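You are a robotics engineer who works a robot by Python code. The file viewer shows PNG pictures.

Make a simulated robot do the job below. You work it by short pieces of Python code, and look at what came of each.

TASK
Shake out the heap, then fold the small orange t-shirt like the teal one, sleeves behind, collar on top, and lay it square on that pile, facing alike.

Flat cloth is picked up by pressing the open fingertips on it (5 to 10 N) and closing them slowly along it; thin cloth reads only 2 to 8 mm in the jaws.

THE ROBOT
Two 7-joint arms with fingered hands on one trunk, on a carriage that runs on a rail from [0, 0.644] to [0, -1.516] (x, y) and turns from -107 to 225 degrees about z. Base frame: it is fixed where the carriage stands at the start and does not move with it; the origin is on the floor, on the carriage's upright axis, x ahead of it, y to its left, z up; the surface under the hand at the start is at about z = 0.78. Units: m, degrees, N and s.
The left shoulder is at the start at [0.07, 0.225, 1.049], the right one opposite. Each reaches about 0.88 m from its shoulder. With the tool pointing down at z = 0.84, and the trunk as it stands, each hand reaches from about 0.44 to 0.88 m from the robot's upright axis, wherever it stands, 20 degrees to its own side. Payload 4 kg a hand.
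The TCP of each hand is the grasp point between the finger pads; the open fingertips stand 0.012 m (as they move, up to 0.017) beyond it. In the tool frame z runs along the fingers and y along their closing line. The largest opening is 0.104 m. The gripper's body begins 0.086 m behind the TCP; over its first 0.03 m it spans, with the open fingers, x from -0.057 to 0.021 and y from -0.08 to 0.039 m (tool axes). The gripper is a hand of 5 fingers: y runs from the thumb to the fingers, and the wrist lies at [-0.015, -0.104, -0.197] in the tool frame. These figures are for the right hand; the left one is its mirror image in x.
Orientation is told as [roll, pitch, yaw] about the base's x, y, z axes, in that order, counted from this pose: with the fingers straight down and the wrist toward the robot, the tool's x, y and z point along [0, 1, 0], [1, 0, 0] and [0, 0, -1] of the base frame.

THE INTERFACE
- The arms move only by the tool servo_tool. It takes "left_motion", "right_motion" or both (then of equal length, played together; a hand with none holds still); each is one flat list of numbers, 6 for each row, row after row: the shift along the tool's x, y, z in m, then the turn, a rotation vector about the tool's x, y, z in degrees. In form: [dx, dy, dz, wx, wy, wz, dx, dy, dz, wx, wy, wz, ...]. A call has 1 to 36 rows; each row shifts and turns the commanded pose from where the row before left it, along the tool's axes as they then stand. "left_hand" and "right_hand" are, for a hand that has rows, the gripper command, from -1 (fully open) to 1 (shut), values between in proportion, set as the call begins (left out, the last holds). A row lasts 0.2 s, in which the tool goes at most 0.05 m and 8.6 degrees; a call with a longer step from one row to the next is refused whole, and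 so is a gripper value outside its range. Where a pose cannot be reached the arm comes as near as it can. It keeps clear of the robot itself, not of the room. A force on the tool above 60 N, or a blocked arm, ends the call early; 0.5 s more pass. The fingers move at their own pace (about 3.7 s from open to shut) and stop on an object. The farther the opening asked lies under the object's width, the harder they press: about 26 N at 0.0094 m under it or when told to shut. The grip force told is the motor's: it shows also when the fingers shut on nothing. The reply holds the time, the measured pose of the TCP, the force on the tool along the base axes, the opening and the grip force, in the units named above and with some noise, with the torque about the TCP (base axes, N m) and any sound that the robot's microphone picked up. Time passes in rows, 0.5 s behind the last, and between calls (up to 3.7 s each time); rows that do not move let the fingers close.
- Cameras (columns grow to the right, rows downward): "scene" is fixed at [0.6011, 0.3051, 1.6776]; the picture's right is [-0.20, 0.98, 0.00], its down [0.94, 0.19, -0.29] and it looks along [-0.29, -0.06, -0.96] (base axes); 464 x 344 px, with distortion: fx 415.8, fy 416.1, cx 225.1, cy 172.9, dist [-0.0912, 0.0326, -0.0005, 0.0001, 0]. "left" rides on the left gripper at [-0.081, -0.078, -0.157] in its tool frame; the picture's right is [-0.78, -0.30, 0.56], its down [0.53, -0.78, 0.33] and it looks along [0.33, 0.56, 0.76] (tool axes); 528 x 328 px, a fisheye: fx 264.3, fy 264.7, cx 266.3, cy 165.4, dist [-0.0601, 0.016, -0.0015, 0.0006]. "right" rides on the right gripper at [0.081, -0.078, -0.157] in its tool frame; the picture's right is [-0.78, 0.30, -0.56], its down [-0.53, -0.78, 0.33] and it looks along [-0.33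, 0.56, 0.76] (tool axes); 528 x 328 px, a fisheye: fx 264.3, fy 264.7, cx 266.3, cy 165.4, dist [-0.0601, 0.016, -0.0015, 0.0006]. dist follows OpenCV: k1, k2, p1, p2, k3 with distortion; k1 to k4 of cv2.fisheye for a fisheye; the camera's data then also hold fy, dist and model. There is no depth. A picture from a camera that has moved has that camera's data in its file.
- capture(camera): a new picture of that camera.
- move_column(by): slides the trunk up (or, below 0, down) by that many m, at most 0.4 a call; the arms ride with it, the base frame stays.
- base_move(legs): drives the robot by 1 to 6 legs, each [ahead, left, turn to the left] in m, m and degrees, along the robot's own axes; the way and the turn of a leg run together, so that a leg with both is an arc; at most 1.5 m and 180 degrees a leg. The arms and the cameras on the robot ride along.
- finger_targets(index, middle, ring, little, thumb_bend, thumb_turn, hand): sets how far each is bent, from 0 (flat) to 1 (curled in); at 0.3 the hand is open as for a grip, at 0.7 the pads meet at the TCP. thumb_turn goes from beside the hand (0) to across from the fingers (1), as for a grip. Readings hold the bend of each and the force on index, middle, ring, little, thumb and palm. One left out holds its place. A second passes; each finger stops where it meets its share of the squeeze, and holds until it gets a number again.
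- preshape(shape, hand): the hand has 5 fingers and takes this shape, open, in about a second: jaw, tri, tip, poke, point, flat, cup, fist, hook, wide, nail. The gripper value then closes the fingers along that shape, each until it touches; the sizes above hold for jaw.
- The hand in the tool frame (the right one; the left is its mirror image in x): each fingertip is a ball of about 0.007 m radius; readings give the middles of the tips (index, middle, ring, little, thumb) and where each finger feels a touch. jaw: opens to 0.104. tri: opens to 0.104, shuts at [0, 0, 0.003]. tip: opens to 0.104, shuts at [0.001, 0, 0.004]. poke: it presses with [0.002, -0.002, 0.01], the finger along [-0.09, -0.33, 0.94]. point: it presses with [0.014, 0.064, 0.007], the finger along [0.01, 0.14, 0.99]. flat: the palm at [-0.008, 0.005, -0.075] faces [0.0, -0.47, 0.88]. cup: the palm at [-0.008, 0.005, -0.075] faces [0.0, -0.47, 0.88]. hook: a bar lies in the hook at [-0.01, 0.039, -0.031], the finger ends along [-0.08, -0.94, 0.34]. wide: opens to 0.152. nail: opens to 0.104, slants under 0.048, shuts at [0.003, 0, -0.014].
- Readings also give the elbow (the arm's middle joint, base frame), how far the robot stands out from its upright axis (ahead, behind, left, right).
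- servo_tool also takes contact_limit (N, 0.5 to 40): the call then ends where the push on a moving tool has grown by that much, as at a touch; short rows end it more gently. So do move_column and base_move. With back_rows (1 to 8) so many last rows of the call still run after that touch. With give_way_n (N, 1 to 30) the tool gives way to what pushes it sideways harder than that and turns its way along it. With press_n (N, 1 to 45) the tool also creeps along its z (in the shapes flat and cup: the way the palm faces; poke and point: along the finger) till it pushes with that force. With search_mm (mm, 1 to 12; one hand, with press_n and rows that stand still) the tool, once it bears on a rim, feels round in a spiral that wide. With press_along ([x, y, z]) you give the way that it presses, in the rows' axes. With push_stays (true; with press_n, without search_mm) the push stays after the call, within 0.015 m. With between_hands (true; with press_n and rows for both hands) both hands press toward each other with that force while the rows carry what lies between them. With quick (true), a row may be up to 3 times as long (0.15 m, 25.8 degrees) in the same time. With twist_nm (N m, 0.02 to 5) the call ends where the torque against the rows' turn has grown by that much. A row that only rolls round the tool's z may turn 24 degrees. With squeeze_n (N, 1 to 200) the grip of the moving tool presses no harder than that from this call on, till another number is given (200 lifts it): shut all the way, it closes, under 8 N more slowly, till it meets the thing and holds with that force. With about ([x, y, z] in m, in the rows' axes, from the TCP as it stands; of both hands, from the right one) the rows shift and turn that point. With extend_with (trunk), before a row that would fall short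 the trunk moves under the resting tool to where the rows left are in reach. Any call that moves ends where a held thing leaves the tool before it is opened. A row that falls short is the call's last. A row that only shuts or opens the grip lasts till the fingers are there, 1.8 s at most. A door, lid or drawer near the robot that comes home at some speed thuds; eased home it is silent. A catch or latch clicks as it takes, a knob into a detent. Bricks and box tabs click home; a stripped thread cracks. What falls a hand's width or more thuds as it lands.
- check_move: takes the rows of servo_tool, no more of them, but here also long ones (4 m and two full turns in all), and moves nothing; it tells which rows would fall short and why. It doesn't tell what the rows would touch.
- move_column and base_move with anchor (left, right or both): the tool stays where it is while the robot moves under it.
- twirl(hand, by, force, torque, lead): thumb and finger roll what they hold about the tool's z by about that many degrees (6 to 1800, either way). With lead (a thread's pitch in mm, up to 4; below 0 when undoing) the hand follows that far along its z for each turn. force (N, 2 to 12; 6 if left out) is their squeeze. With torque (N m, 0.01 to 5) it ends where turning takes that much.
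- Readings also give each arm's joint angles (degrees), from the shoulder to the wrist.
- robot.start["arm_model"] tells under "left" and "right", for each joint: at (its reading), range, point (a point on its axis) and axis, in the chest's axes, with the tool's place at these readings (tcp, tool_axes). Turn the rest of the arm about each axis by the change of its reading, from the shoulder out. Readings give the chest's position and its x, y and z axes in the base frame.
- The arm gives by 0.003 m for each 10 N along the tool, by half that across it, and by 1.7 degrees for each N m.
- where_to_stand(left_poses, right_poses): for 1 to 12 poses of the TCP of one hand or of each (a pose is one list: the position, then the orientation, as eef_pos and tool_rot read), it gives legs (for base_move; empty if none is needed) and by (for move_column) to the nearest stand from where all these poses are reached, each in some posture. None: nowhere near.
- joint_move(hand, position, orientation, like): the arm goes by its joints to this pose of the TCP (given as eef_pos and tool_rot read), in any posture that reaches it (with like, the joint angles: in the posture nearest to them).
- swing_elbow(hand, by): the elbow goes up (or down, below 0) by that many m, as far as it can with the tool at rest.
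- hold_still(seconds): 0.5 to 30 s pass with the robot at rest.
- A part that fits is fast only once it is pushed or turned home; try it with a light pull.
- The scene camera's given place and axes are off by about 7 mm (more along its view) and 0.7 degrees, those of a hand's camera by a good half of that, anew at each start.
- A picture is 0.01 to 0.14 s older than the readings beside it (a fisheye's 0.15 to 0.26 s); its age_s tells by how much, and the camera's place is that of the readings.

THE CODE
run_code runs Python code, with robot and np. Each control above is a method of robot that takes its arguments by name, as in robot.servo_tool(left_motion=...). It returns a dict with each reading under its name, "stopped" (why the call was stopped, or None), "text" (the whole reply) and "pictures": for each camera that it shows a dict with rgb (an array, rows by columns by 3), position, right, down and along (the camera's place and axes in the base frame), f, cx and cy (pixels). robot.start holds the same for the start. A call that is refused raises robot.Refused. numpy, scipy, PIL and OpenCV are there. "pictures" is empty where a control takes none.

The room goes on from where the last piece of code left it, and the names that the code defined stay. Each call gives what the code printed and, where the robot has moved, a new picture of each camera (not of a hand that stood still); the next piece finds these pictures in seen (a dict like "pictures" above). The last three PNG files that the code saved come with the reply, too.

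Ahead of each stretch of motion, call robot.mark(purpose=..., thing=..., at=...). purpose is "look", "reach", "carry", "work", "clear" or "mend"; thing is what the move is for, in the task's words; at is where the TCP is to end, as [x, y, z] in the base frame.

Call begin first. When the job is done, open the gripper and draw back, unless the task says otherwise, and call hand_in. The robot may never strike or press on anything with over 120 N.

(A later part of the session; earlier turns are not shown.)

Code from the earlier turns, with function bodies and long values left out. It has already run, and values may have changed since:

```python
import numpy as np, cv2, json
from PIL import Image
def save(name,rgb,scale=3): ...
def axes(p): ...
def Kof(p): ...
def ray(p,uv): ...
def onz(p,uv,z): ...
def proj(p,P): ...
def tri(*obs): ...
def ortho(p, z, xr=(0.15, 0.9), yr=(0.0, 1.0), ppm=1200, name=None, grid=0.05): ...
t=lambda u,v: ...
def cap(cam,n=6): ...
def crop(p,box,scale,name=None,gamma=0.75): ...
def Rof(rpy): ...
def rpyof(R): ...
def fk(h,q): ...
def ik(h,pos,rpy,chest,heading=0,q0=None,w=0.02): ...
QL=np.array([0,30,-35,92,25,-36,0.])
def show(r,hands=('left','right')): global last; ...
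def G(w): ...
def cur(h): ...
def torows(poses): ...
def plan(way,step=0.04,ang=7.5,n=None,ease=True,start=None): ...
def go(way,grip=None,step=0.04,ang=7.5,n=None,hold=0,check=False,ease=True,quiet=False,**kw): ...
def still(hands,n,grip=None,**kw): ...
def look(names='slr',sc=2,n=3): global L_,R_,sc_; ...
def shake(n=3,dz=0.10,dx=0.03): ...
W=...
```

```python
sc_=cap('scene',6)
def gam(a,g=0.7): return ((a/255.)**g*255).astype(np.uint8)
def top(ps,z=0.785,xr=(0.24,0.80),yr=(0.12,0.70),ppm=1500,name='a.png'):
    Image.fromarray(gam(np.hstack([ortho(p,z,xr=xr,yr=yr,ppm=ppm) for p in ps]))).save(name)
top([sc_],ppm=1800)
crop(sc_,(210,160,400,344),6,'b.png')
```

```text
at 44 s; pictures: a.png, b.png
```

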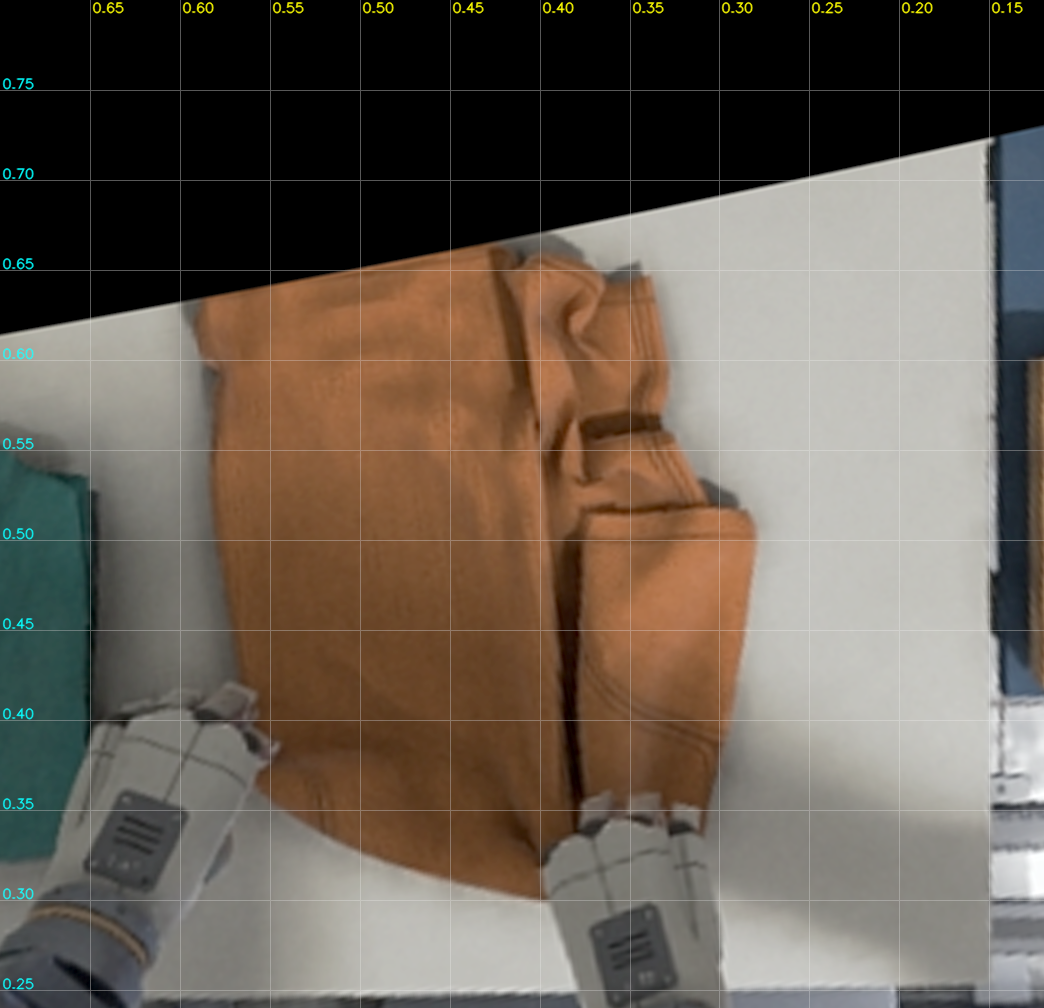

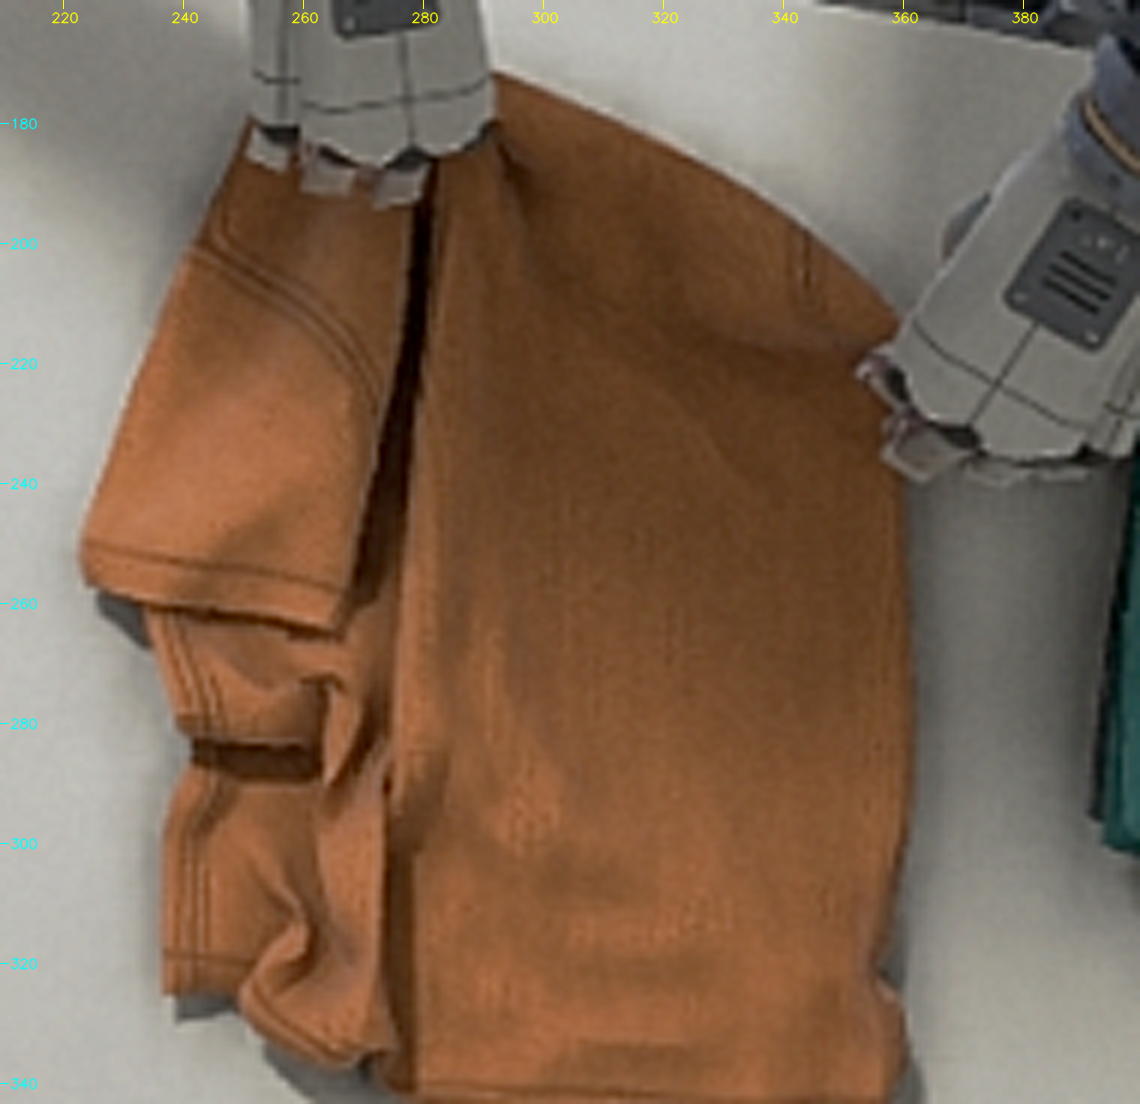

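```python
robot.mark(purpose='reach',thing='orange t-shirt: right shoulder',at=[0.385,0.30,0.89])
still(('right',),3,grip={'right':G(0.04)})
W={'left':[([0.39,0.54,0.85],[0,4,-20]),([0.425,0.545,0.85],[0,10,-20]),([0.465,0.548,0.815],[0,10,-20])],
   'right':[([0.328,0.347,0.865],[0,0,27]),([0.35,0.32,0.90],[0,0,50]),([0.38,0.295,0.90],[0,0,75])]}
go(W,check=True)
go(W,step=0.02)
look()
```

```text
t 45.6 stopped None base [-0.0, 0.3453, -0.0] chest z 1.35
  right [0.3297, 0.349, 0.8118] [0.1, 0.1, 19.9] F [0.1, 0.3, 0.5] open 0.0403 grip 0.1 ff [0.1, 0.1, 0.1, 0.0, 0.0, 0.0] 
     q [9.2, 24.4, -70.5, 108.5, -14.0, -66.5, 58.3] elb [0.129, -0.001, 1.038]
  > right joints allow a turn about the tool's z of: [80.0, -80.0]
9 rows every row is in reach
left fingertips at the last pose, as now bent (base frame): [[0.465, 0.541, 0.809], [0.471, 0.556, 0.81], [0.473, 0.574, 0.814], [0.483, 0.586, 0.826], [0.455, 0.551, 0.813]]
right fingertips at the last pose, as now bent (base frame): [[0.381, 0.323, 0.896], [0.398, 0.318, 0.896], [0.414, 0.314, 0.9], [0.429, 0.313, 0.912], [0.373, 0.268, 0.897]]
t 48.3 stopped None base [0.0001, 0.3453, -0.0] chest z 1.3503
  left [0.465, 0.5479, 0.8149] [-0.1, 10.0, -20.2] F [0.0, 0.0, -0.2] open 0.0 grip 26.2 ff [0.0, 0.0, 0.0, 0.1, 0.0, 0.0] 
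     q [15.4, 39.0, -45.5, 97.3, 28.2, -56.0, 23.0] elb [0.155, 0.775, 1.091]
  right [0.3799, 0.2943, 0.8999] [0.1, 0.3, 75.0] F [-0.1, 0.0, -0.1] open 0.0403 grip 0.0 ff [0.0, 0.1, 0.0, 0.1, 0.1, 0.1] 
     q [43.5, 44.3, -82.6, 113.5, 53.0, -43.5, -5.9] elb [0.251, -0.1, 1.165]
  > left joints allow a turn about the tool's z of: [180.0, -130.0]
  > right joints allow a turn about the tool's z of: [140.0, -200.0]
at 50 s; pictures: scene, right, left, s.png, l.png, r.png
```

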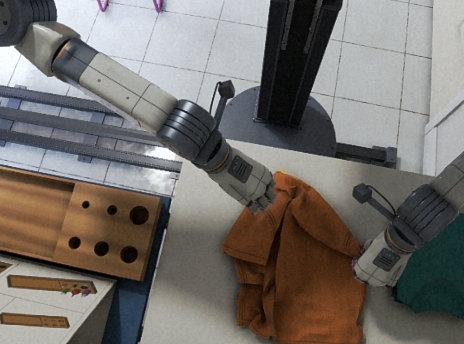

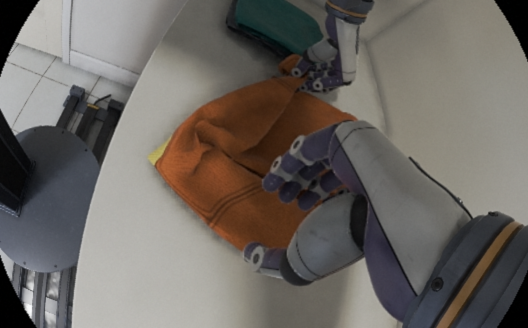

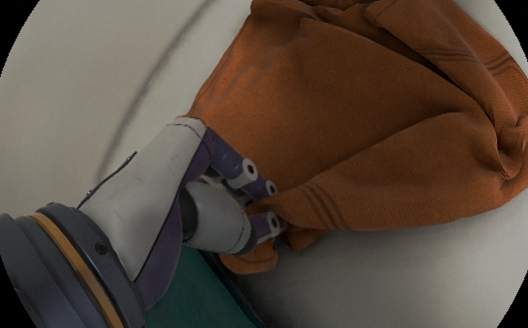

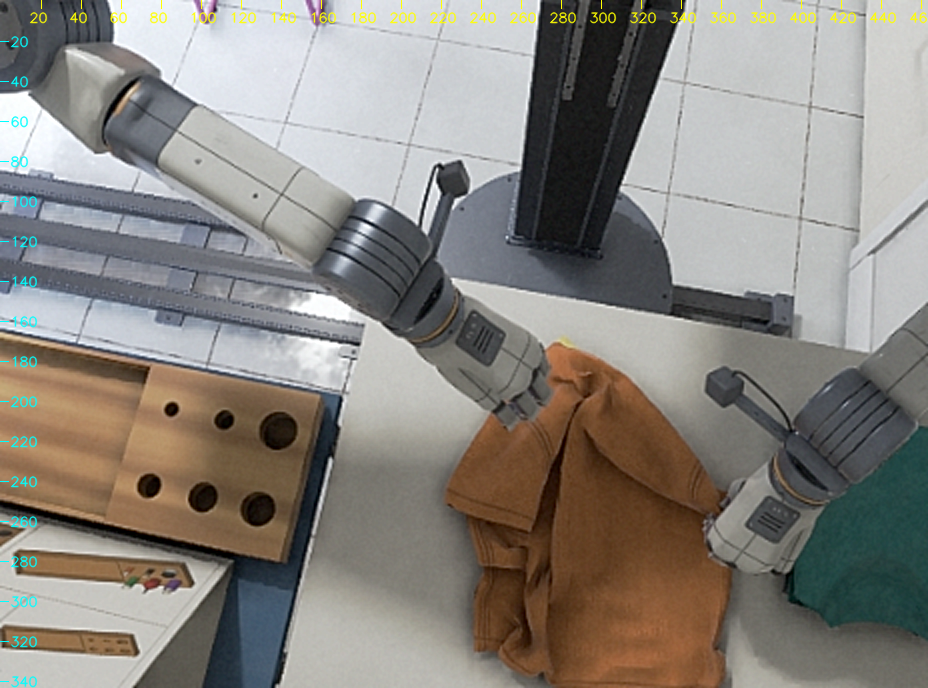

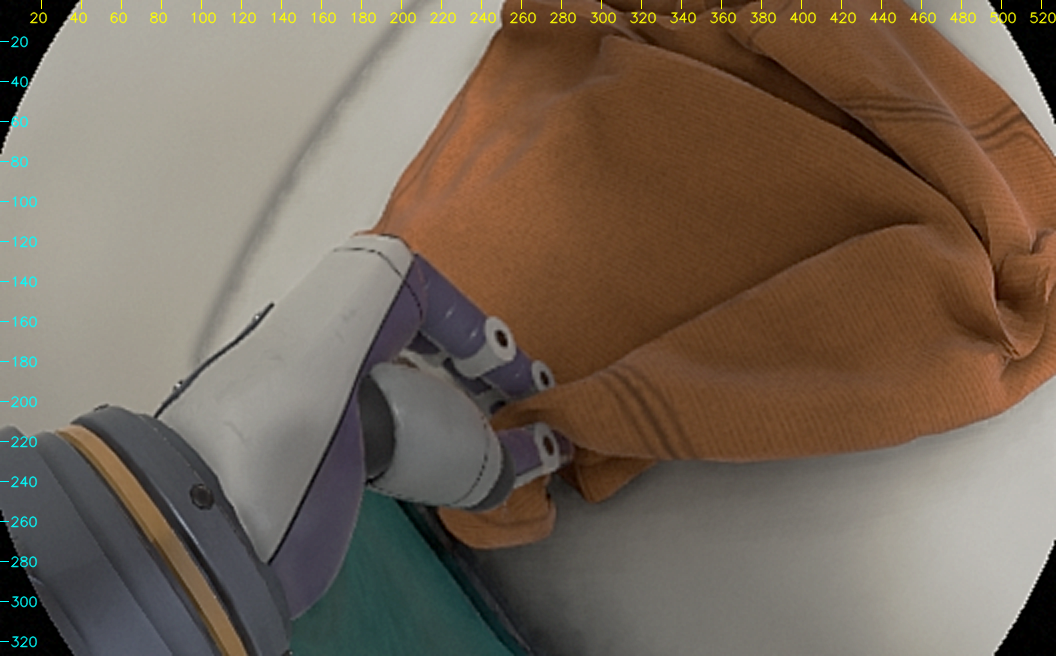

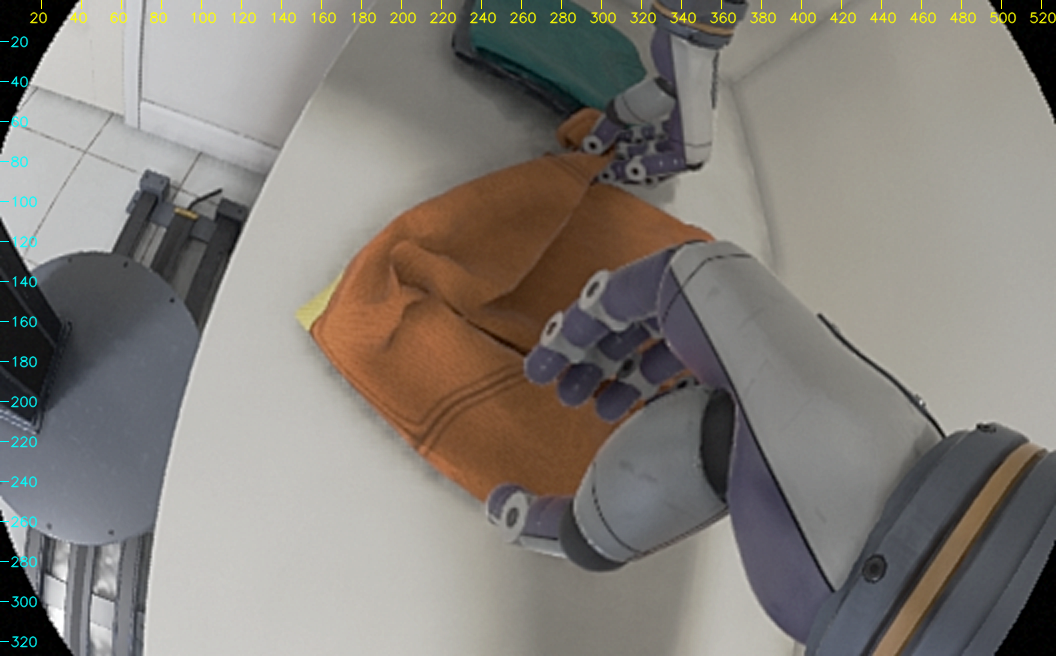

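```python
print(tri((R_,(210,226)),(L_,(508,54)),(sc_,(241,201))), onz(R_,[(210,226),(156,167),(243,250)],0.785))
robot.mark(purpose='reach',thing='orange t-shirt: left shoulder',at=[0.44,0.53,0.89])
still(('left',),4,grip={'left':G(0.05)})
go({'left':[([0.462,0.55,0.86],[0,6,-22]),([0.43,0.54,0.90],[0,0,-30])]},step=0.02)
look()
top([sc_,L_],ppm=1300,name='s.png')
```

```text
(array([0.384, 0.301, 0.777]), [0.0034, 0.0037, 0.0049]) [[0.382 0.302 0.785]
 [0.307 0.349 0.785]
 [0.427 0.283 0.785]]
t 51.4 stopped None base [-0.0, 0.3453, -0.0] chest z 1.3502
  left [0.4649, 0.5484, 0.815] [-0.1, 9.9, -20.1] F [-0.1, -0.1, -0.2] open 0.0502 grip 0.1 ff [0.0, 0.0, 0.1, 0.0, 0.0, 0.0] 
     q [15.4, 39.1, -45.5, 97.3, 28.2, -56.0, 23.1] elb [0.155, 0.776, 1.091]
  > left joints allow a turn about the tool's z of: [180.0, -130.0]
t 53.0 stopped None base [0.0001, 0.3453, -0.0] chest z 1.3493
  left [0.4294, 0.5388, 0.9003] [0.3, 0.3, -29.8] F [-0.1, -0.1, -0.3] open 0.0502 grip 0.1 ff [0.0, 0.0, 0.1, 0.1, 0.1, 0.0] 
     q [10.4, 51.4, -43.3, 117.9, 29.3, -52.0, 23.2] elb [0.123, 0.829, 1.133]
  > left joints allow a turn about the tool's z of: [210.0, -120.0]
at 53 s; pictures: scene, left, l.png, r.png, s.png
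```

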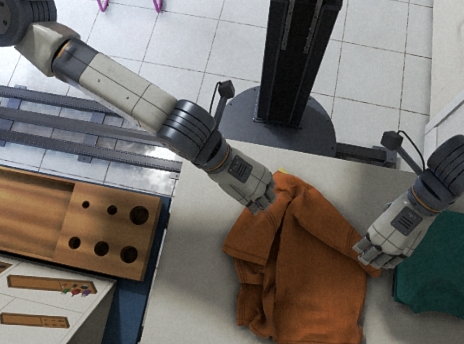

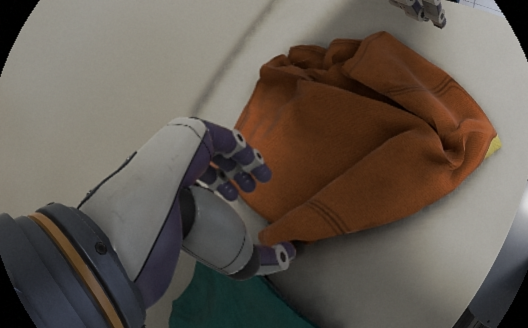

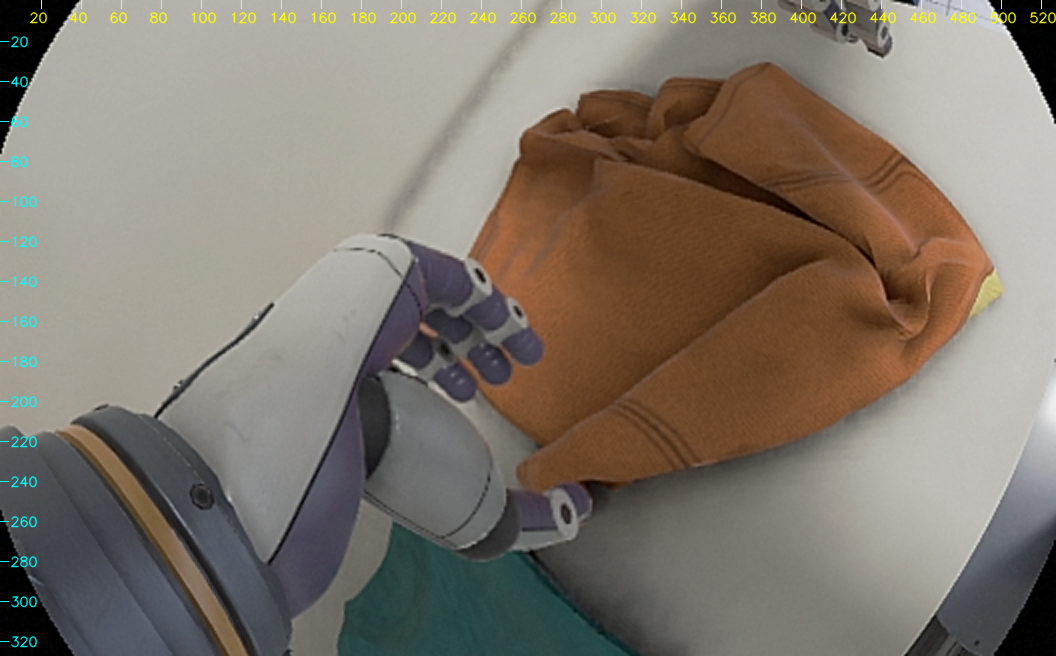

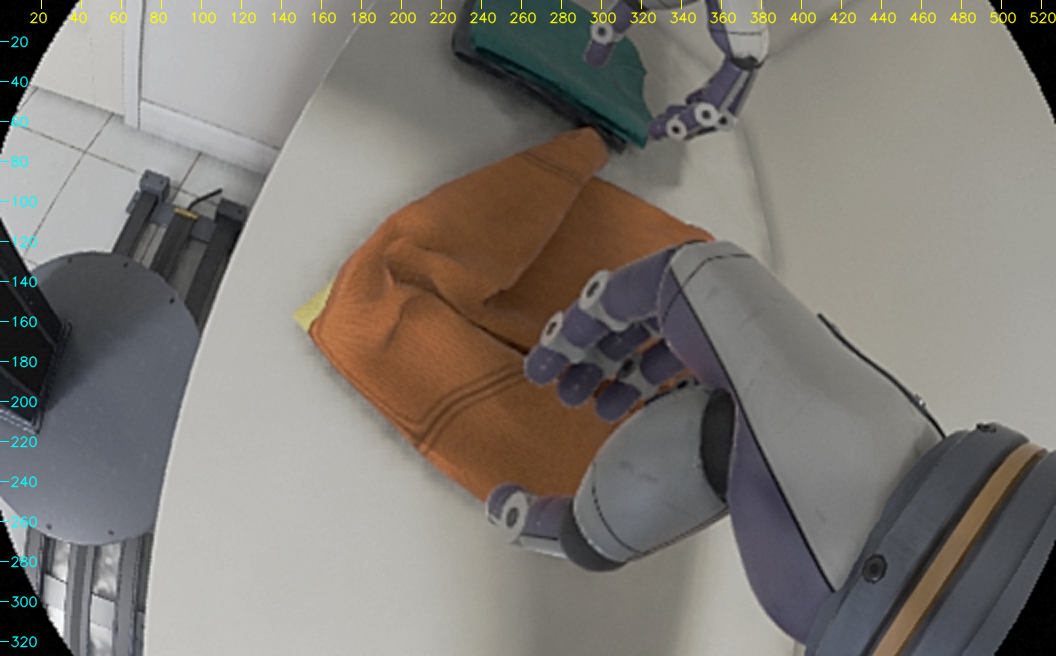

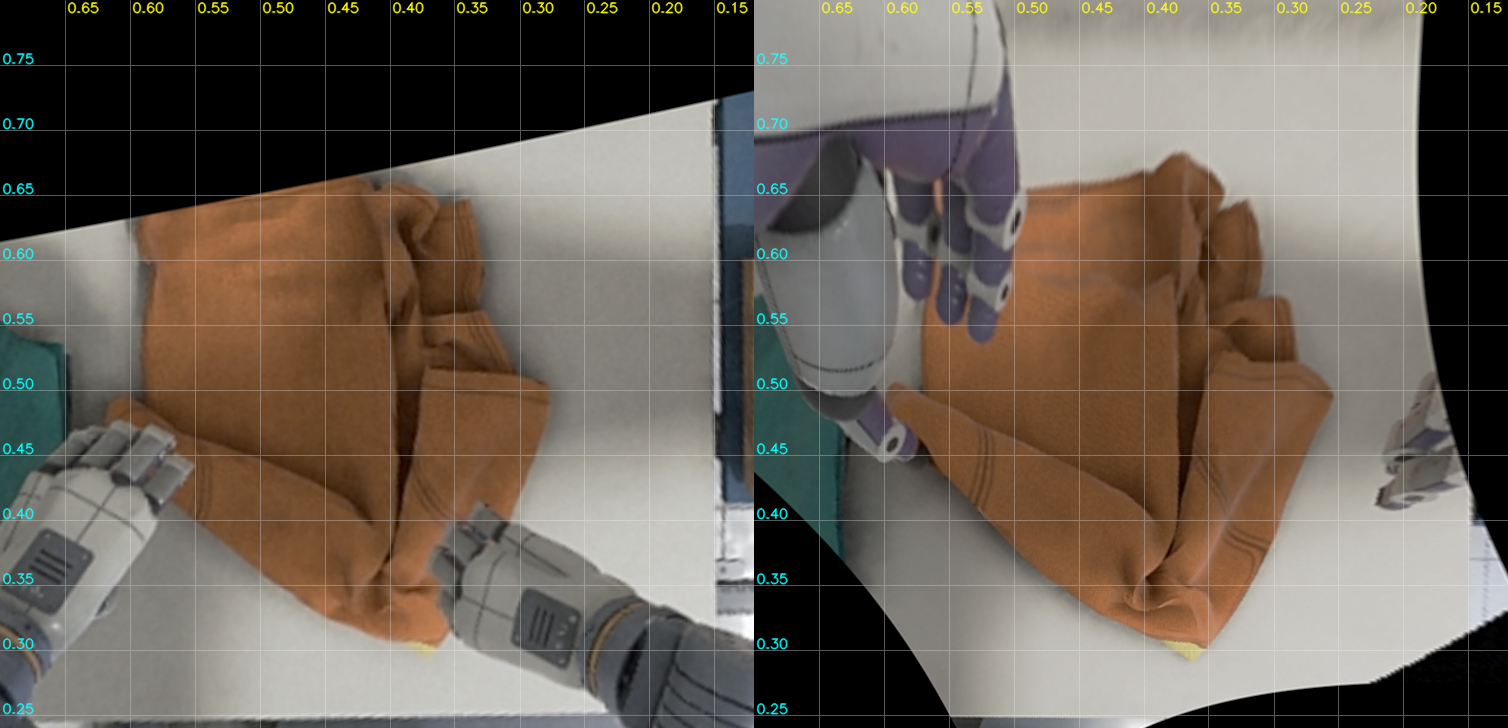

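```python
by=0.3453
for cz in (1.35,1.40,1.44):
  for x in (0.32,0.36):
    for rpy in ([0,0,0],[0,0,-30],[0,0,-60],[-20,0,-45],[-30,0,0],[0,15,-40],[-35,0,-20]):
        q,e,ea,pts,mg=ik('left',[x,0.515,1.13],rpy,np.array([0,by,cz]),q0=np.array([40,60,-50,130,30,-70,40.]))
        r2=[-rpy[0],rpy[1],-rpy[2]]
        q2,e2,ea2,pts2,mg2=ik('right',[x,0.265,1.13],r2,np.array([0,by,cz]),q0=np.array([40,50,-60,130,30,-70,40.]))
        print(cz,x,rpy,'L err %.3f %.1f mg %.0f'%(e,ea,mg),q.round(0),pts[3].round(2),'| R err %.3f %.1f mg %.0f'%(e2,ea2,mg2),q2.round(0))
for cz in (1.30,1.35,1.40):
  for h,p,r in (('left',[0.64,0.575,0.79],[0,0,0]),('left',[0.68,0.515,0.79],[0,-10,-10]),('right',[0.63,0.34,0.79],[0,0,0]),('right',[0.63,0.34,0.79],[0,0,20]),('right',[0.68,0.265,0.79],[0,-10,10])):
        q,e,ea,pts,mg=ik(h,p,r,np.array([0,by,cz]),q0=QL);print(cz,h,p,r,'err %.3f %.1f mg %.0f'%(e,ea,mg),q.round(0))
```

```text
2 [0, 0, -30] L err 0.034 10.8 mg 0 [ 27.  52. -22. 144.  66. -94.  31.] [0.18 0.83 1.17] | R err 0.028 8.3 mg 0 [ 106.   40. -108.  144.   61.  -68.   80.]
1.35 0.32 [0, 0, -60] L err 0.012 3.8 mg 0 [ 22.  64. -21. 144.  81. -75.   1.] [0.15 0.87 1.21] | R err 0.012 3.7 mg 0 [ 78.  55. -83. 144.  69. -62.  31.]
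1.35 0.32 [-20, 0, -45] L err 0.000 0.0 mg 1 [ 33.  82. -40. 143.  91. -51.  15.] [0.11 0.91 1.31] | R err 0.002 0.7 mg 0 [ 59.  62. -66. 144.  72. -58.  41.]
1.35 0.32 [-30, 0, 0] L err 0.036 11.3 mg 0 [-21. 116.  -8. 144.  31. -11. 111.] [0.14 0.88 1.48] | R err 0.045 12.7 mg 0 [ 79.  62. -91. 144.  53. -57.  96.]
1.35 0.32 [0, 15, -40] L err 0.009 3.0 mg 0 [ 76.  64. -75. 144.  77. -80.  40.] [0.23 0.87 1.31] | R err 0.000 0.0 mg 0 [ 94.  43. -95. 144.  71. -76.  64.]
1.35 0.32 [-35, 0, -20] L err 0.006 2.1 mg 0 [ -2. 100. -21. 144.  88. -20.  37.] [0.09 0.91 1.4 ] | R err 0.017 5.3 mg 0 [ 25.  62. -37. 144.  66. -56.  56.]
1.35 0.36 [0, 0, 0] L err 0.026 7.6 mg 0 [ 79.  55. -81. 144.  56. -95.  86.] [0.28 0.84 1.31] | R err 0.008 2.2 mg 0 [ 108.   29. -111.  144.   58.  -87.  119.]
1.35 0.36 [0, 0, -30] L err 0.016 5.0 mg 0 [ 35.  58. -33. 144.  61. -85.  36.] [0.19 0.85 1.21] | R err 0.010 2.9 mg 0 [ 91.  47. -96. 144.  54. -74.  73.]
1.35 0.36 [0, 0, -60] L err 0.000 0.0 mg 2 [ 57.  74. -60. 142.  80. -59.   6.] [0.17 0.89 1.3 ] | R err 0.000 0.0 mg 3 [ 71.  55. -76. 141.  66. -64.  27.]
1.35 0.36 [-20, 0, -45] L err 0.000 0.0 mg 8 [ 43.  76. -48. 136.  92. -54.  13.] [0.14 0.9  1.29] | R err 0.000 0.0 mg 6 [ 60.  60. -66. 138.  75. -58.  36.]
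1.35 0.36 [-30, 0, 0] L err 0.020 5.9 mg 0 [ -2.  51.   2. 144.  61. -76.  53.] [0.08 0.83 1.14] | R err 0.026 6.8 mg 0 [ 56.  58. -67. 144.  47. -68.  92.]
1.35 0.36 [0, 15, -40] L err 0.000 0.0 mg 4 [ 84.  63. -84. 140.  75. -75.  38.] [0.24 0.87 1.33] | R err 0.000 0.0 mg 7 [ 92.  43. -93. 137.  72. -75.  56.]
1.35 0.36 [-35, 0, -20] L err 0.000 0.0 mg 4 [ 21.  87. -36. 140.  83. -34.  41.] [0.1  0.91 1.33] | R err 0.000 0.0 mg 0 [ 42.  65. -55. 144.  58. -51.  67.]
1.4 0.32 [0, 0, 0] L err 0.042 11.4 mg 0 [  33.   41.  -48.  144.   33. -115.   67.] [0.23 0.78 1.18] | R err 0.019 5.1 mg 0 [ 104.   18. -120.  144.   53.  -89.  132.]
1.4 0.32 [0, 0, -30] L err 0.032 9.0 mg 0 [  7.  42. -13. 144.  51. -94.  18.] [0.12 0.79 1.15] | R err 0.025 6.5 mg 0 [  91.   41. -110.  144.   44.  -70.   82.]
1.4 0.32 [0, 0, -60] L err 0.007 2.3 mg 0 [ 10.  64. -21. 144.  70. -68.  -2.] [0.12 0.87 1.25] | R err 0.008 2.1 mg 0 [ 62.  56. -80. 144.  55. -62.  29.]
1.4 0.32 [-20, 0, -45] L err 0.000 0.0 mg 4 [ 25.  80. -44. 140.  82. -46.  13.] [0.11 0.9  1.34] | R err 0.000 0.0 mg 2 [ 45.  61. -64. 142.  62. -56.  38.]
1.4 0.32 [-30, 0, 0] L err 0.028 7.9 mg 0 [-24.  84.  -8. 144.  42. -31.  76.] [0.07 0.91 1.36] | R err 0.039 8.8 mg 0 [ 63.  63. -94. 144.  27. -51. 103.]
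1.4 0.32 [0, 15, -40] L err 0.007 2.1 mg 0 [ 61.  64. -73. 144.  64. -78.  38.] [0.22 0.87 1.32] | R err 0.000 0.0 mg 1 [ 82.  43. -95. 143.  58. -78.  63.]
1.4 0.32 [-35, 0, -20] L err 0.000 0.0 mg 1 [ 16.  91. -47. 143.  65. -22.  48.] [0.09 0.91 1.39] | R err 0.008 2.2 mg 0 [ 25.  66. -52. 144.  49. -45.  63.]
1.4 0.36 [0, 0, 0] L err 0.023 5.8 mg 0 [  38.   48.  -53.  144.   33. -105.   70.] [0.23 0.81 1.22] | R err 0.003 0.7 mg 0 [  93.   31. -111.  144.   42.  -94.  118.]
1.4 0.36 [0, 0, -30] L err 0.013 3.3 mg 0 [ 18.  55. -29. 144.  48. -82.  31.] [0.15 0.84 1.21] | R err 0.006 1.3 mg 0 [ 73.  48. -92. 144.  39. -77.  70.]
1.4 0.36 [0, 0, -60] L err 0.000 0.0 mg 4 [ 44.  73. -58. 140.  71. -55.   4.] [0.16 0.89 1.32] | R err 0.000 0.0 mg 4 [ 58.  54. -73. 140.  57. -63.  24.]
1.4 0.36 [-20, 0, -45] L err 0.000 0.0 mg 11 [ 33.  74. -48. 133.  85. -50.  11.] [0.14 0.89 1.32] | R err 0.000 0.0 mg 9 [ 49.  59. -64. 135.  67. -55.  33.]
1.4 0.36 [-30, 0, 0] L err 0.012 3.1 mg 0 [-13.  49.  -1. 144.  49. -67.  51.] [0.04 0.83 1.18] | R err 0.018 3.6 mg 0 [ 38.  58. -63. 144.  29. -64.  91.]
1.4 0.36 [0, 15, -40] L err 0.000 0.0 mg 5 [ 71.  63. -82. 139.  65. -73.  38.] [0.23 0.86 1.35] | R err 0.000 0.0 mg 8 [ 81.  43. -93. 136.  61. -76.  55.]
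1.4 0.36 [-35, 0, -20] L err 0.000 0.0 mg 7 [ 19.  83. -43. 137.  74. -30.  40.] [0.1  0.91 1.35] | R err 0.000 0.0 mg 4 [ 29.  63. -51. 140.  51. -48.  62.]
1.44 0.32 [0, 0, 0] L err 0.037 7.9 mg 0 [  -1.   17.  -24.  144.   -1. -111.   28.] [0.08 0.66 1.11] | R err 0.011 2.5 mg 0 [  87.   23. -119.  144.   36.  -98.  127.]
1.44 0.32 [0, 0, -30] L err 0.025 6.0 mg 0 [ -2.  48. -18. 144.  42. -80.  20.] [0.08 0.82 1.21] | R err 0.018 3.6 mg 0 [  69.   45. -100.  144.   29.  -77.   74.]
1.44 0.32 [0, 0, -60] L err 0.000 0.0 mg 0 [ 27.  75. -53. 144.  58. -50.   6.] [0.13 0.89 1.35] | R err 0.000 0.0 mg 0 [ 45.  55. -72. 144.  44. -64.  25.]
1.44 0.32 [-20, 0, -45] L err 0.000 0.0 mg 7 [ 21.  78. -47. 137.  76. -42.  12.] [0.11 0.9  1.36] | R err 0.000 0.0 mg 5 [ 35.  60. -62. 139.  56. -54.  34.]
1.44 0.32 [-30, 0, 0] L err 0.016 4.2 mg 0 [-16.  80. -25. 144.  21. -34.  87.] [0.07 0.9  1.37] | R err 0.025 4.3 mg 0 [  2.  50. -41. 144.  19. -62.  75.]
1.44 0.32 [0, 15, -40] L err 0.001 0.4 mg 0 [ 56.  64. -77. 144.  53. -74.  40.] [0.21 0.87 1.35] | R err 0.000 0.0 mg 3 [ 71.  43. -94. 141.  50. -78.  60.]
1.44 0.32 [-35, 0, -20] L err 0.000 0.0 mg 5 [ 13.  86. -51. 139.  57. -20.  49.] [0.09 0.91 1.41] | R err 0.000 0.0 mg 1 [ 14.  63. -49. 143.  39. -44.  63.]
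1.44 0.36 [0, 0, 0] L err 0.015 3.0 mg 0 [  15.   42.  -40.  144.   16. -101.   56.] [0.15 0.79 1.19] | R err 0.000 0.0 mg 2 [  76.   34. -106.  142.   29.  -98.  110.]
1.44 0.36 [0, 0, -30] L err 0.004 1.0 mg 0 [ 19.  62. -43. 144.  37. -70.  38.] [0.14 0.87 1.28] | R err 0.000 0.0 mg 1 [ 55.  48. -83. 143.  27. -79.  63.]
1.44 0.36 [0, 0, -60] L err 0.000 0.0 mg 7 [ 35.  71. -56. 137.  64. -52.   2.] [0.15 0.89 1.34] | R err 0.000 0.0 mg 7 [ 48.  53. -71. 137.  50. -61.  20.]
1.44 0.36 [-20, 0, -45] L err 0.000 0.0 mg 13 [ 27.  72. -48. 131.  80. -47.   8.] [0.14 0.89 1.34] | R err 0.000 0.0 mg 12 [ 40.  57. -62. 132.  62. -53.  29.]
1.44 0.36 [-30, 0, 0] L err 0.000 0.0 mg 0 [  4.  76. -38. 144.  24. -44.  86.] [0.09 0.9  1.35] | R err 0.003 0.5 mg 0 [ 14.  52. -49. 144.  18. -66.  82.]
1.44 0.36 [0, 15, -40] L err 0.000 0.0 mg 7 [ 61.  62. -79. 137.  57. -72.  36.] [0.23 0.86 1.36] | R err 0.000 0.0 mg 10 [ 72.  43. -91. 134.  53. -76.  53.]
1.44 0.36 [-35, 0, -20] L err 0.000 0.0 mg 11 [ 17.  80. -48. 133.  69. -27.  39.] [0.1  0.9  1.37] | R err 0.000 0.0 mg 8 [ 21.  60. -50. 136.  46. -45.  58.]
1.3 left [0.64, 0.575, 0.79] [0, 0, 0] err 0.000 0.0 mg 52 [ 34.  29. -49.  71.  23. -48.  38.]
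1.3 left [0.68, 0.515, 0.79] [0, -10, -10] err 0.000 0.0 mg 45 [ 35.  22. -47.  63.  18. -35.  30.]
1.3 right [0.63, 0.34, 0.79] [0, 0, 0] err 0.000 0.0 mg 31 [ 46.   8. -72.  61.  13. -57.  65.]
1.3 right [0.63, 0.34, 0.79] [0, 0, 20] err 0.000 0.0 mg 34 [ 46.  11. -70.  62.  25. -46.  39.]
1.3 right [0.68, 0.265, 0.79] [0, -10, 10] err 0.000 0.0 mg 38 [ 41.  15. -61.  60.  10. -38.  48.]
1.35 left [0.64, 0.575, 0.79] [0, 0, 0] err 0.000 0.0 mg 46 [ 31.  23. -43.  60.  19. -42.  32.]
1.35 left [0.68, 0.515, 0.79] [0, -10, -10] err 0.000 0.0 mg 41 [ 36.  18. -51.  51.  17. -25.  32.]
1.35 right [0.63, 0.34, 0.79] [0, 0, 0] err 0.000 0.0 mg 26 [ 44.   3. -73.  49.  11. -48.  66.]
1.35 right [0.63, 0.34, 0.79] [0, 0, 20] err 0.000 0.0 mg 30 [ 44.   7. -72.  50.  24. -37.  38.]
1.35 right [0.68, 0.265, 0.79] [0, -10, 10] err 0.000 0.0 mg 33 [ 40.  10. -60.  47.   6. -29.  48.]
1.4 left [0.64, 0.575, 0.79] [0, 0, 0] err 0.000 0.0 mg 42 [ 33.  19. -47.  46.  19. -31.  32.]
1.4 left [0.68, 0.515, 0.79] [0, -10, -10] err 0.000 0.0 mg 30 [ 39.  12. -56.  32.  19. -13.  32.]
1.4 right [0.63, 0.34, 0.79] [0, 0, 0] err 0.000 0.0 mg 19 [ 44.  -4. -74.  30.   9. -36.  67.]
1.4 right [0.63, 0.34, 0.79] [0, 0, 20] err 0.000 0.0 mg 22 [ 44.  -1. -73.  32.  27. -26.  34.]
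1.4 right [0.68, 0.265, 0.79] [0, -10, 10] err 0.000 0.0 mg 22 [ 43.   1. -68.  24.   1. -15.  60.]
at 53 s; pictures: none, as the robot has not moved
```

```python
W={'left':[([0.61,0.565,0.875],[0,0,-10])],'right':[([0.60,0.335,0.875],[0,0,12])]}
go(W,check=True)
robot.mark(purpose='reach',thing='orange t-shirt: hem corners',at=[0.62,0.565,0.79])
go(W,grip={'left':G(0.04),'right':G(0.04)},step=0.035)
look()
top([L_,R_],z=0.78,xr=(0.45,0.80),yr=(0.22,0.70),ppm=1600,name='s.png')
```

```text
9 rows every row is in reach
left fingertips at the last pose, as now bent (base frame): [[0.641, 0.554, 0.871], [0.645, 0.57, 0.871], [0.647, 0.587, 0.875], [0.653, 0.601, 0.887], [0.578, 0.571, 0.872]]
right fingertips at the last pose, as now bent (base frame): [[0.625, 0.347, 0.872], [0.629, 0.33, 0.872], [0.633, 0.314, 0.876], [0.638, 0.299, 0.888], [0.573, 0.329, 0.873]]
t 55.3 stopped None base [0.0001, 0.3453, -0.0] chest z 1.3495
  left [0.6107, 0.5647, 0.8748] [-0.3, 0.0, -10.1] F [0.1, -0.1, -0.2] open 0.0402 grip 0.1 ff [0.0, 0.1, 0.0, 0.0, 0.0, 0.1] 
     q [28.8, 31.9, -41.0, 82.8, 28.1, -53.3, 23.7] elb [0.225, 0.741, 1.098]
  right [0.5999, 0.3351, 0.8758] [0.3, 0.0, 12.1] F [-0.2, -0.3, 0.0] open 0.0403 grip 0.1 ff [0.0, 0.0, 0.0, 0.1, 0.1, 0.1] 
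     q [40.3, 14.6, -62.9, 77.4, 15.4, -60.3, 47.6] elb [0.294, 0.054, 1.101]
  > left joints allow a turn about the tool's z of: [100.0, -130.0]
  > right joints allow a turn about the tool's z of: [80.0, -100.0]
at 55 s; pictures: scene, right, left, l.png, r.png, s.png
```

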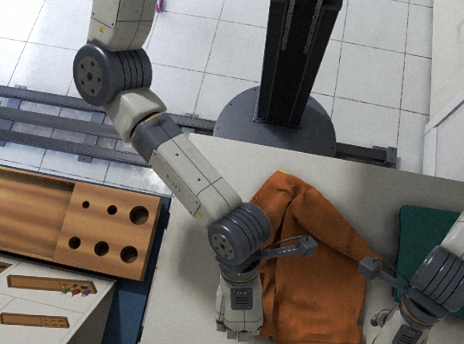

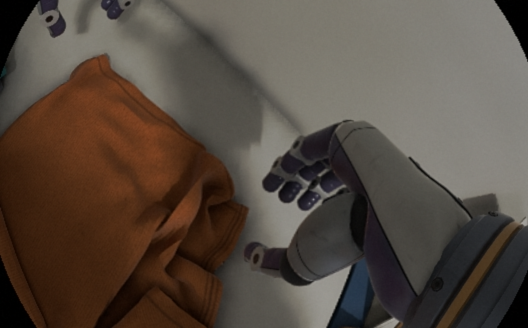

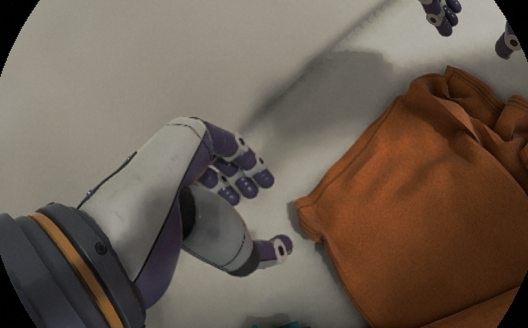

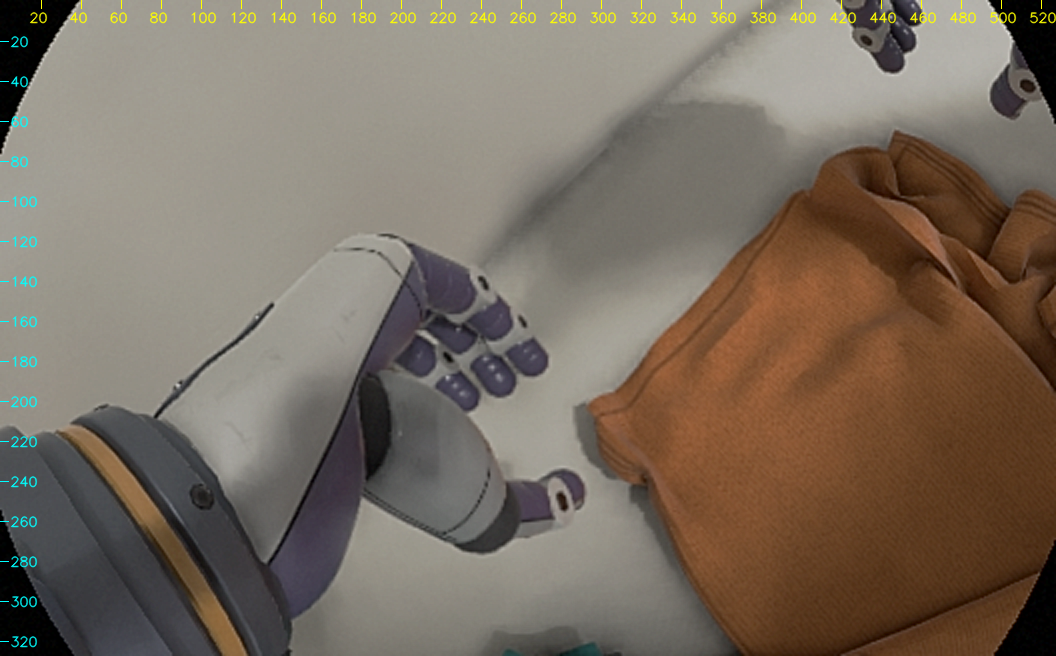

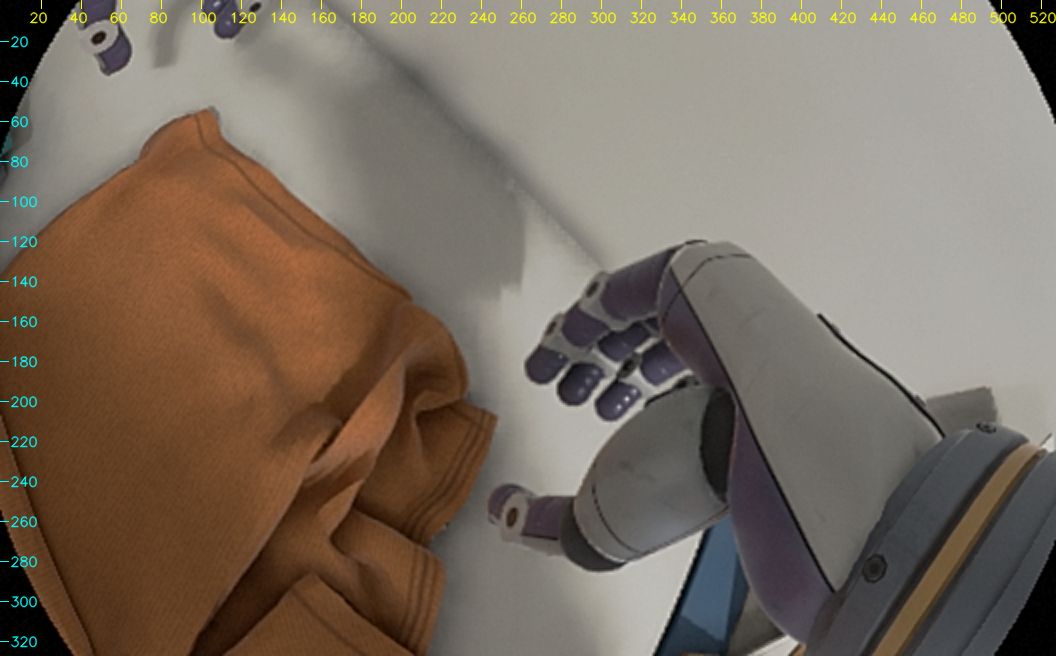

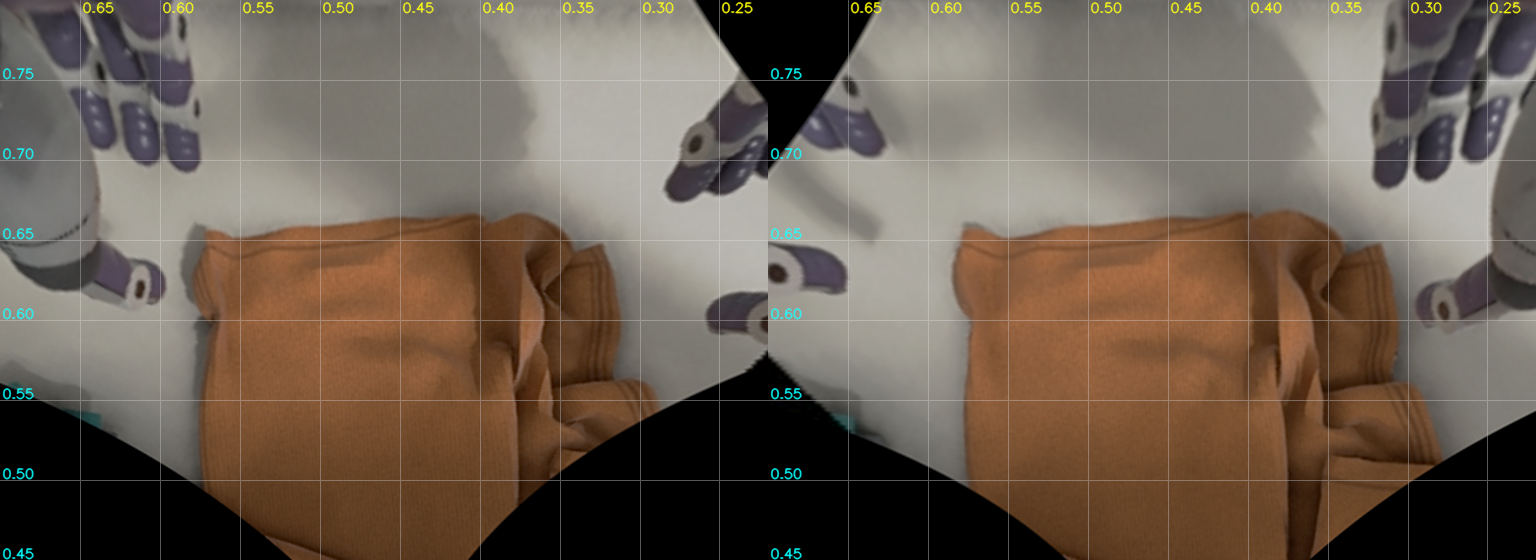

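```python
go({'left':[([0.621,0.559,0.83],[0,0,-10]),([0.622,0.558,0.798],[0,0,-10])],'right':[([0.611,0.330,0.83],[0,0,6]),([0.612,0.330,0.798],[0,0,5])]},step=0.02)
robot.mark(purpose='work',thing='orange t-shirt: pinch hem corners',at=[0.622,0.558,0.79])
still(('left','right'),6,press_n=6)
still(('left','right'),8,grip={'left':1,'right':1},press_n=6)
look('lr')
```

```text
t 56.8 stopped None base [0.0001, 0.3453, -0.0] chest z 1.3495
  left [0.6217, 0.5585, 0.798] [0.2, 0.2, -10.1] F [0.1, -0.1, 0.2] open 0.0402 grip 0.0 ff [0.0, 0.0, 0.0, 0.1, 0.1, 0.1] 
     q [29.2, 24.9, -43.0, 66.2, 25.5, -41.8, 20.3] elb [0.235, 0.703, 1.082]
  right [0.6118, 0.3295, 0.7979] [-0.1, -0.2, 4.8] F [-0.2, -0.3, 0.5] open 0.0403 grip 0.1 ff [0.1, 0.0, 0.1, 0.1, 0.0, 0.1] 
     q [37.2, 7.6, -62.1, 59.8, 6.3, -50.9, 54.9] elb [0.284, 0.095, 1.085]
  > left joints allow a turn about the tool's z of: [70.0, -100.0]
  > right joints allow a turn about the tool's z of: [50.0, -40.0]
t 58.7 stopped None base [-0.0, 0.3453, -0.0] chest z 1.3496
  left [0.6222, 0.5583, 0.7919] [0.2, 0.2, -10.1] F [-0.3, -0.3, 8.7] open 0.039 grip 0.0 ff [0.0, 0.0, 0.0, 0.0, 0.0, 0.1] 
     q [29.5, 24.2, -43.2, 64.1, 26.0, -40.5, 19.5] elb [0.237, 0.699, 1.082]
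  right [0.6117, 0.3297, 0.7932] [0.0, -0.3, 4.8] F [-0.3, -0.1, 4.8] open 0.0405 grip 0.1 ff [0.0, 0.0, 0.0, 0.1, 0.1, 0.0] 
     q [37.2, 7.0, -62.1, 58.1, 6.1, -49.6, 54.8] elb [0.284, 0.099, 1.085]
  > left joints allow a turn about the tool's z of: [60.0, -100.0]
  > right joints allow a turn about the tool's z of: [50.0, -40.0]
t 62.2 stopped None base [-0.0, 0.3453, -0.0] chest z 1.3495
  left [0.622, 0.5584, 0.7925] [0.2, -0.2, -10.1] F [-0.6, -0.3, 5.7] open 0.0 grip 25.6 ff [0.0, 0.0, 0.0, 0.0, 0.0, 0.0] 
     q [29.1, 24.4, -43.0, 64.6, 25.5, -40.2, 19.8] elb [0.235, 0.6999, 1.081]
  right [0.6121, 0.3307, 0.7939] [0.1, -0.4, 4.8] F [-0.7, 0.2, 6.2] open 0.0 grip 26.3 ff [0.0, 0.0, 0.1, 0.1, 0.0, 0.0] 
     q [37.2, 6.9, -62.0, 58.2, 5.9, -49.7, 54.9] elb [0.284, 0.099, 1.084]
  > left joints allow a turn about the tool's z of: [60.0, -100.0]
  > right joints allow a turn about the tool's z of: [50.0, -40.0]
at 62 s; pictures: scene, right, left, l.png, r.png
```

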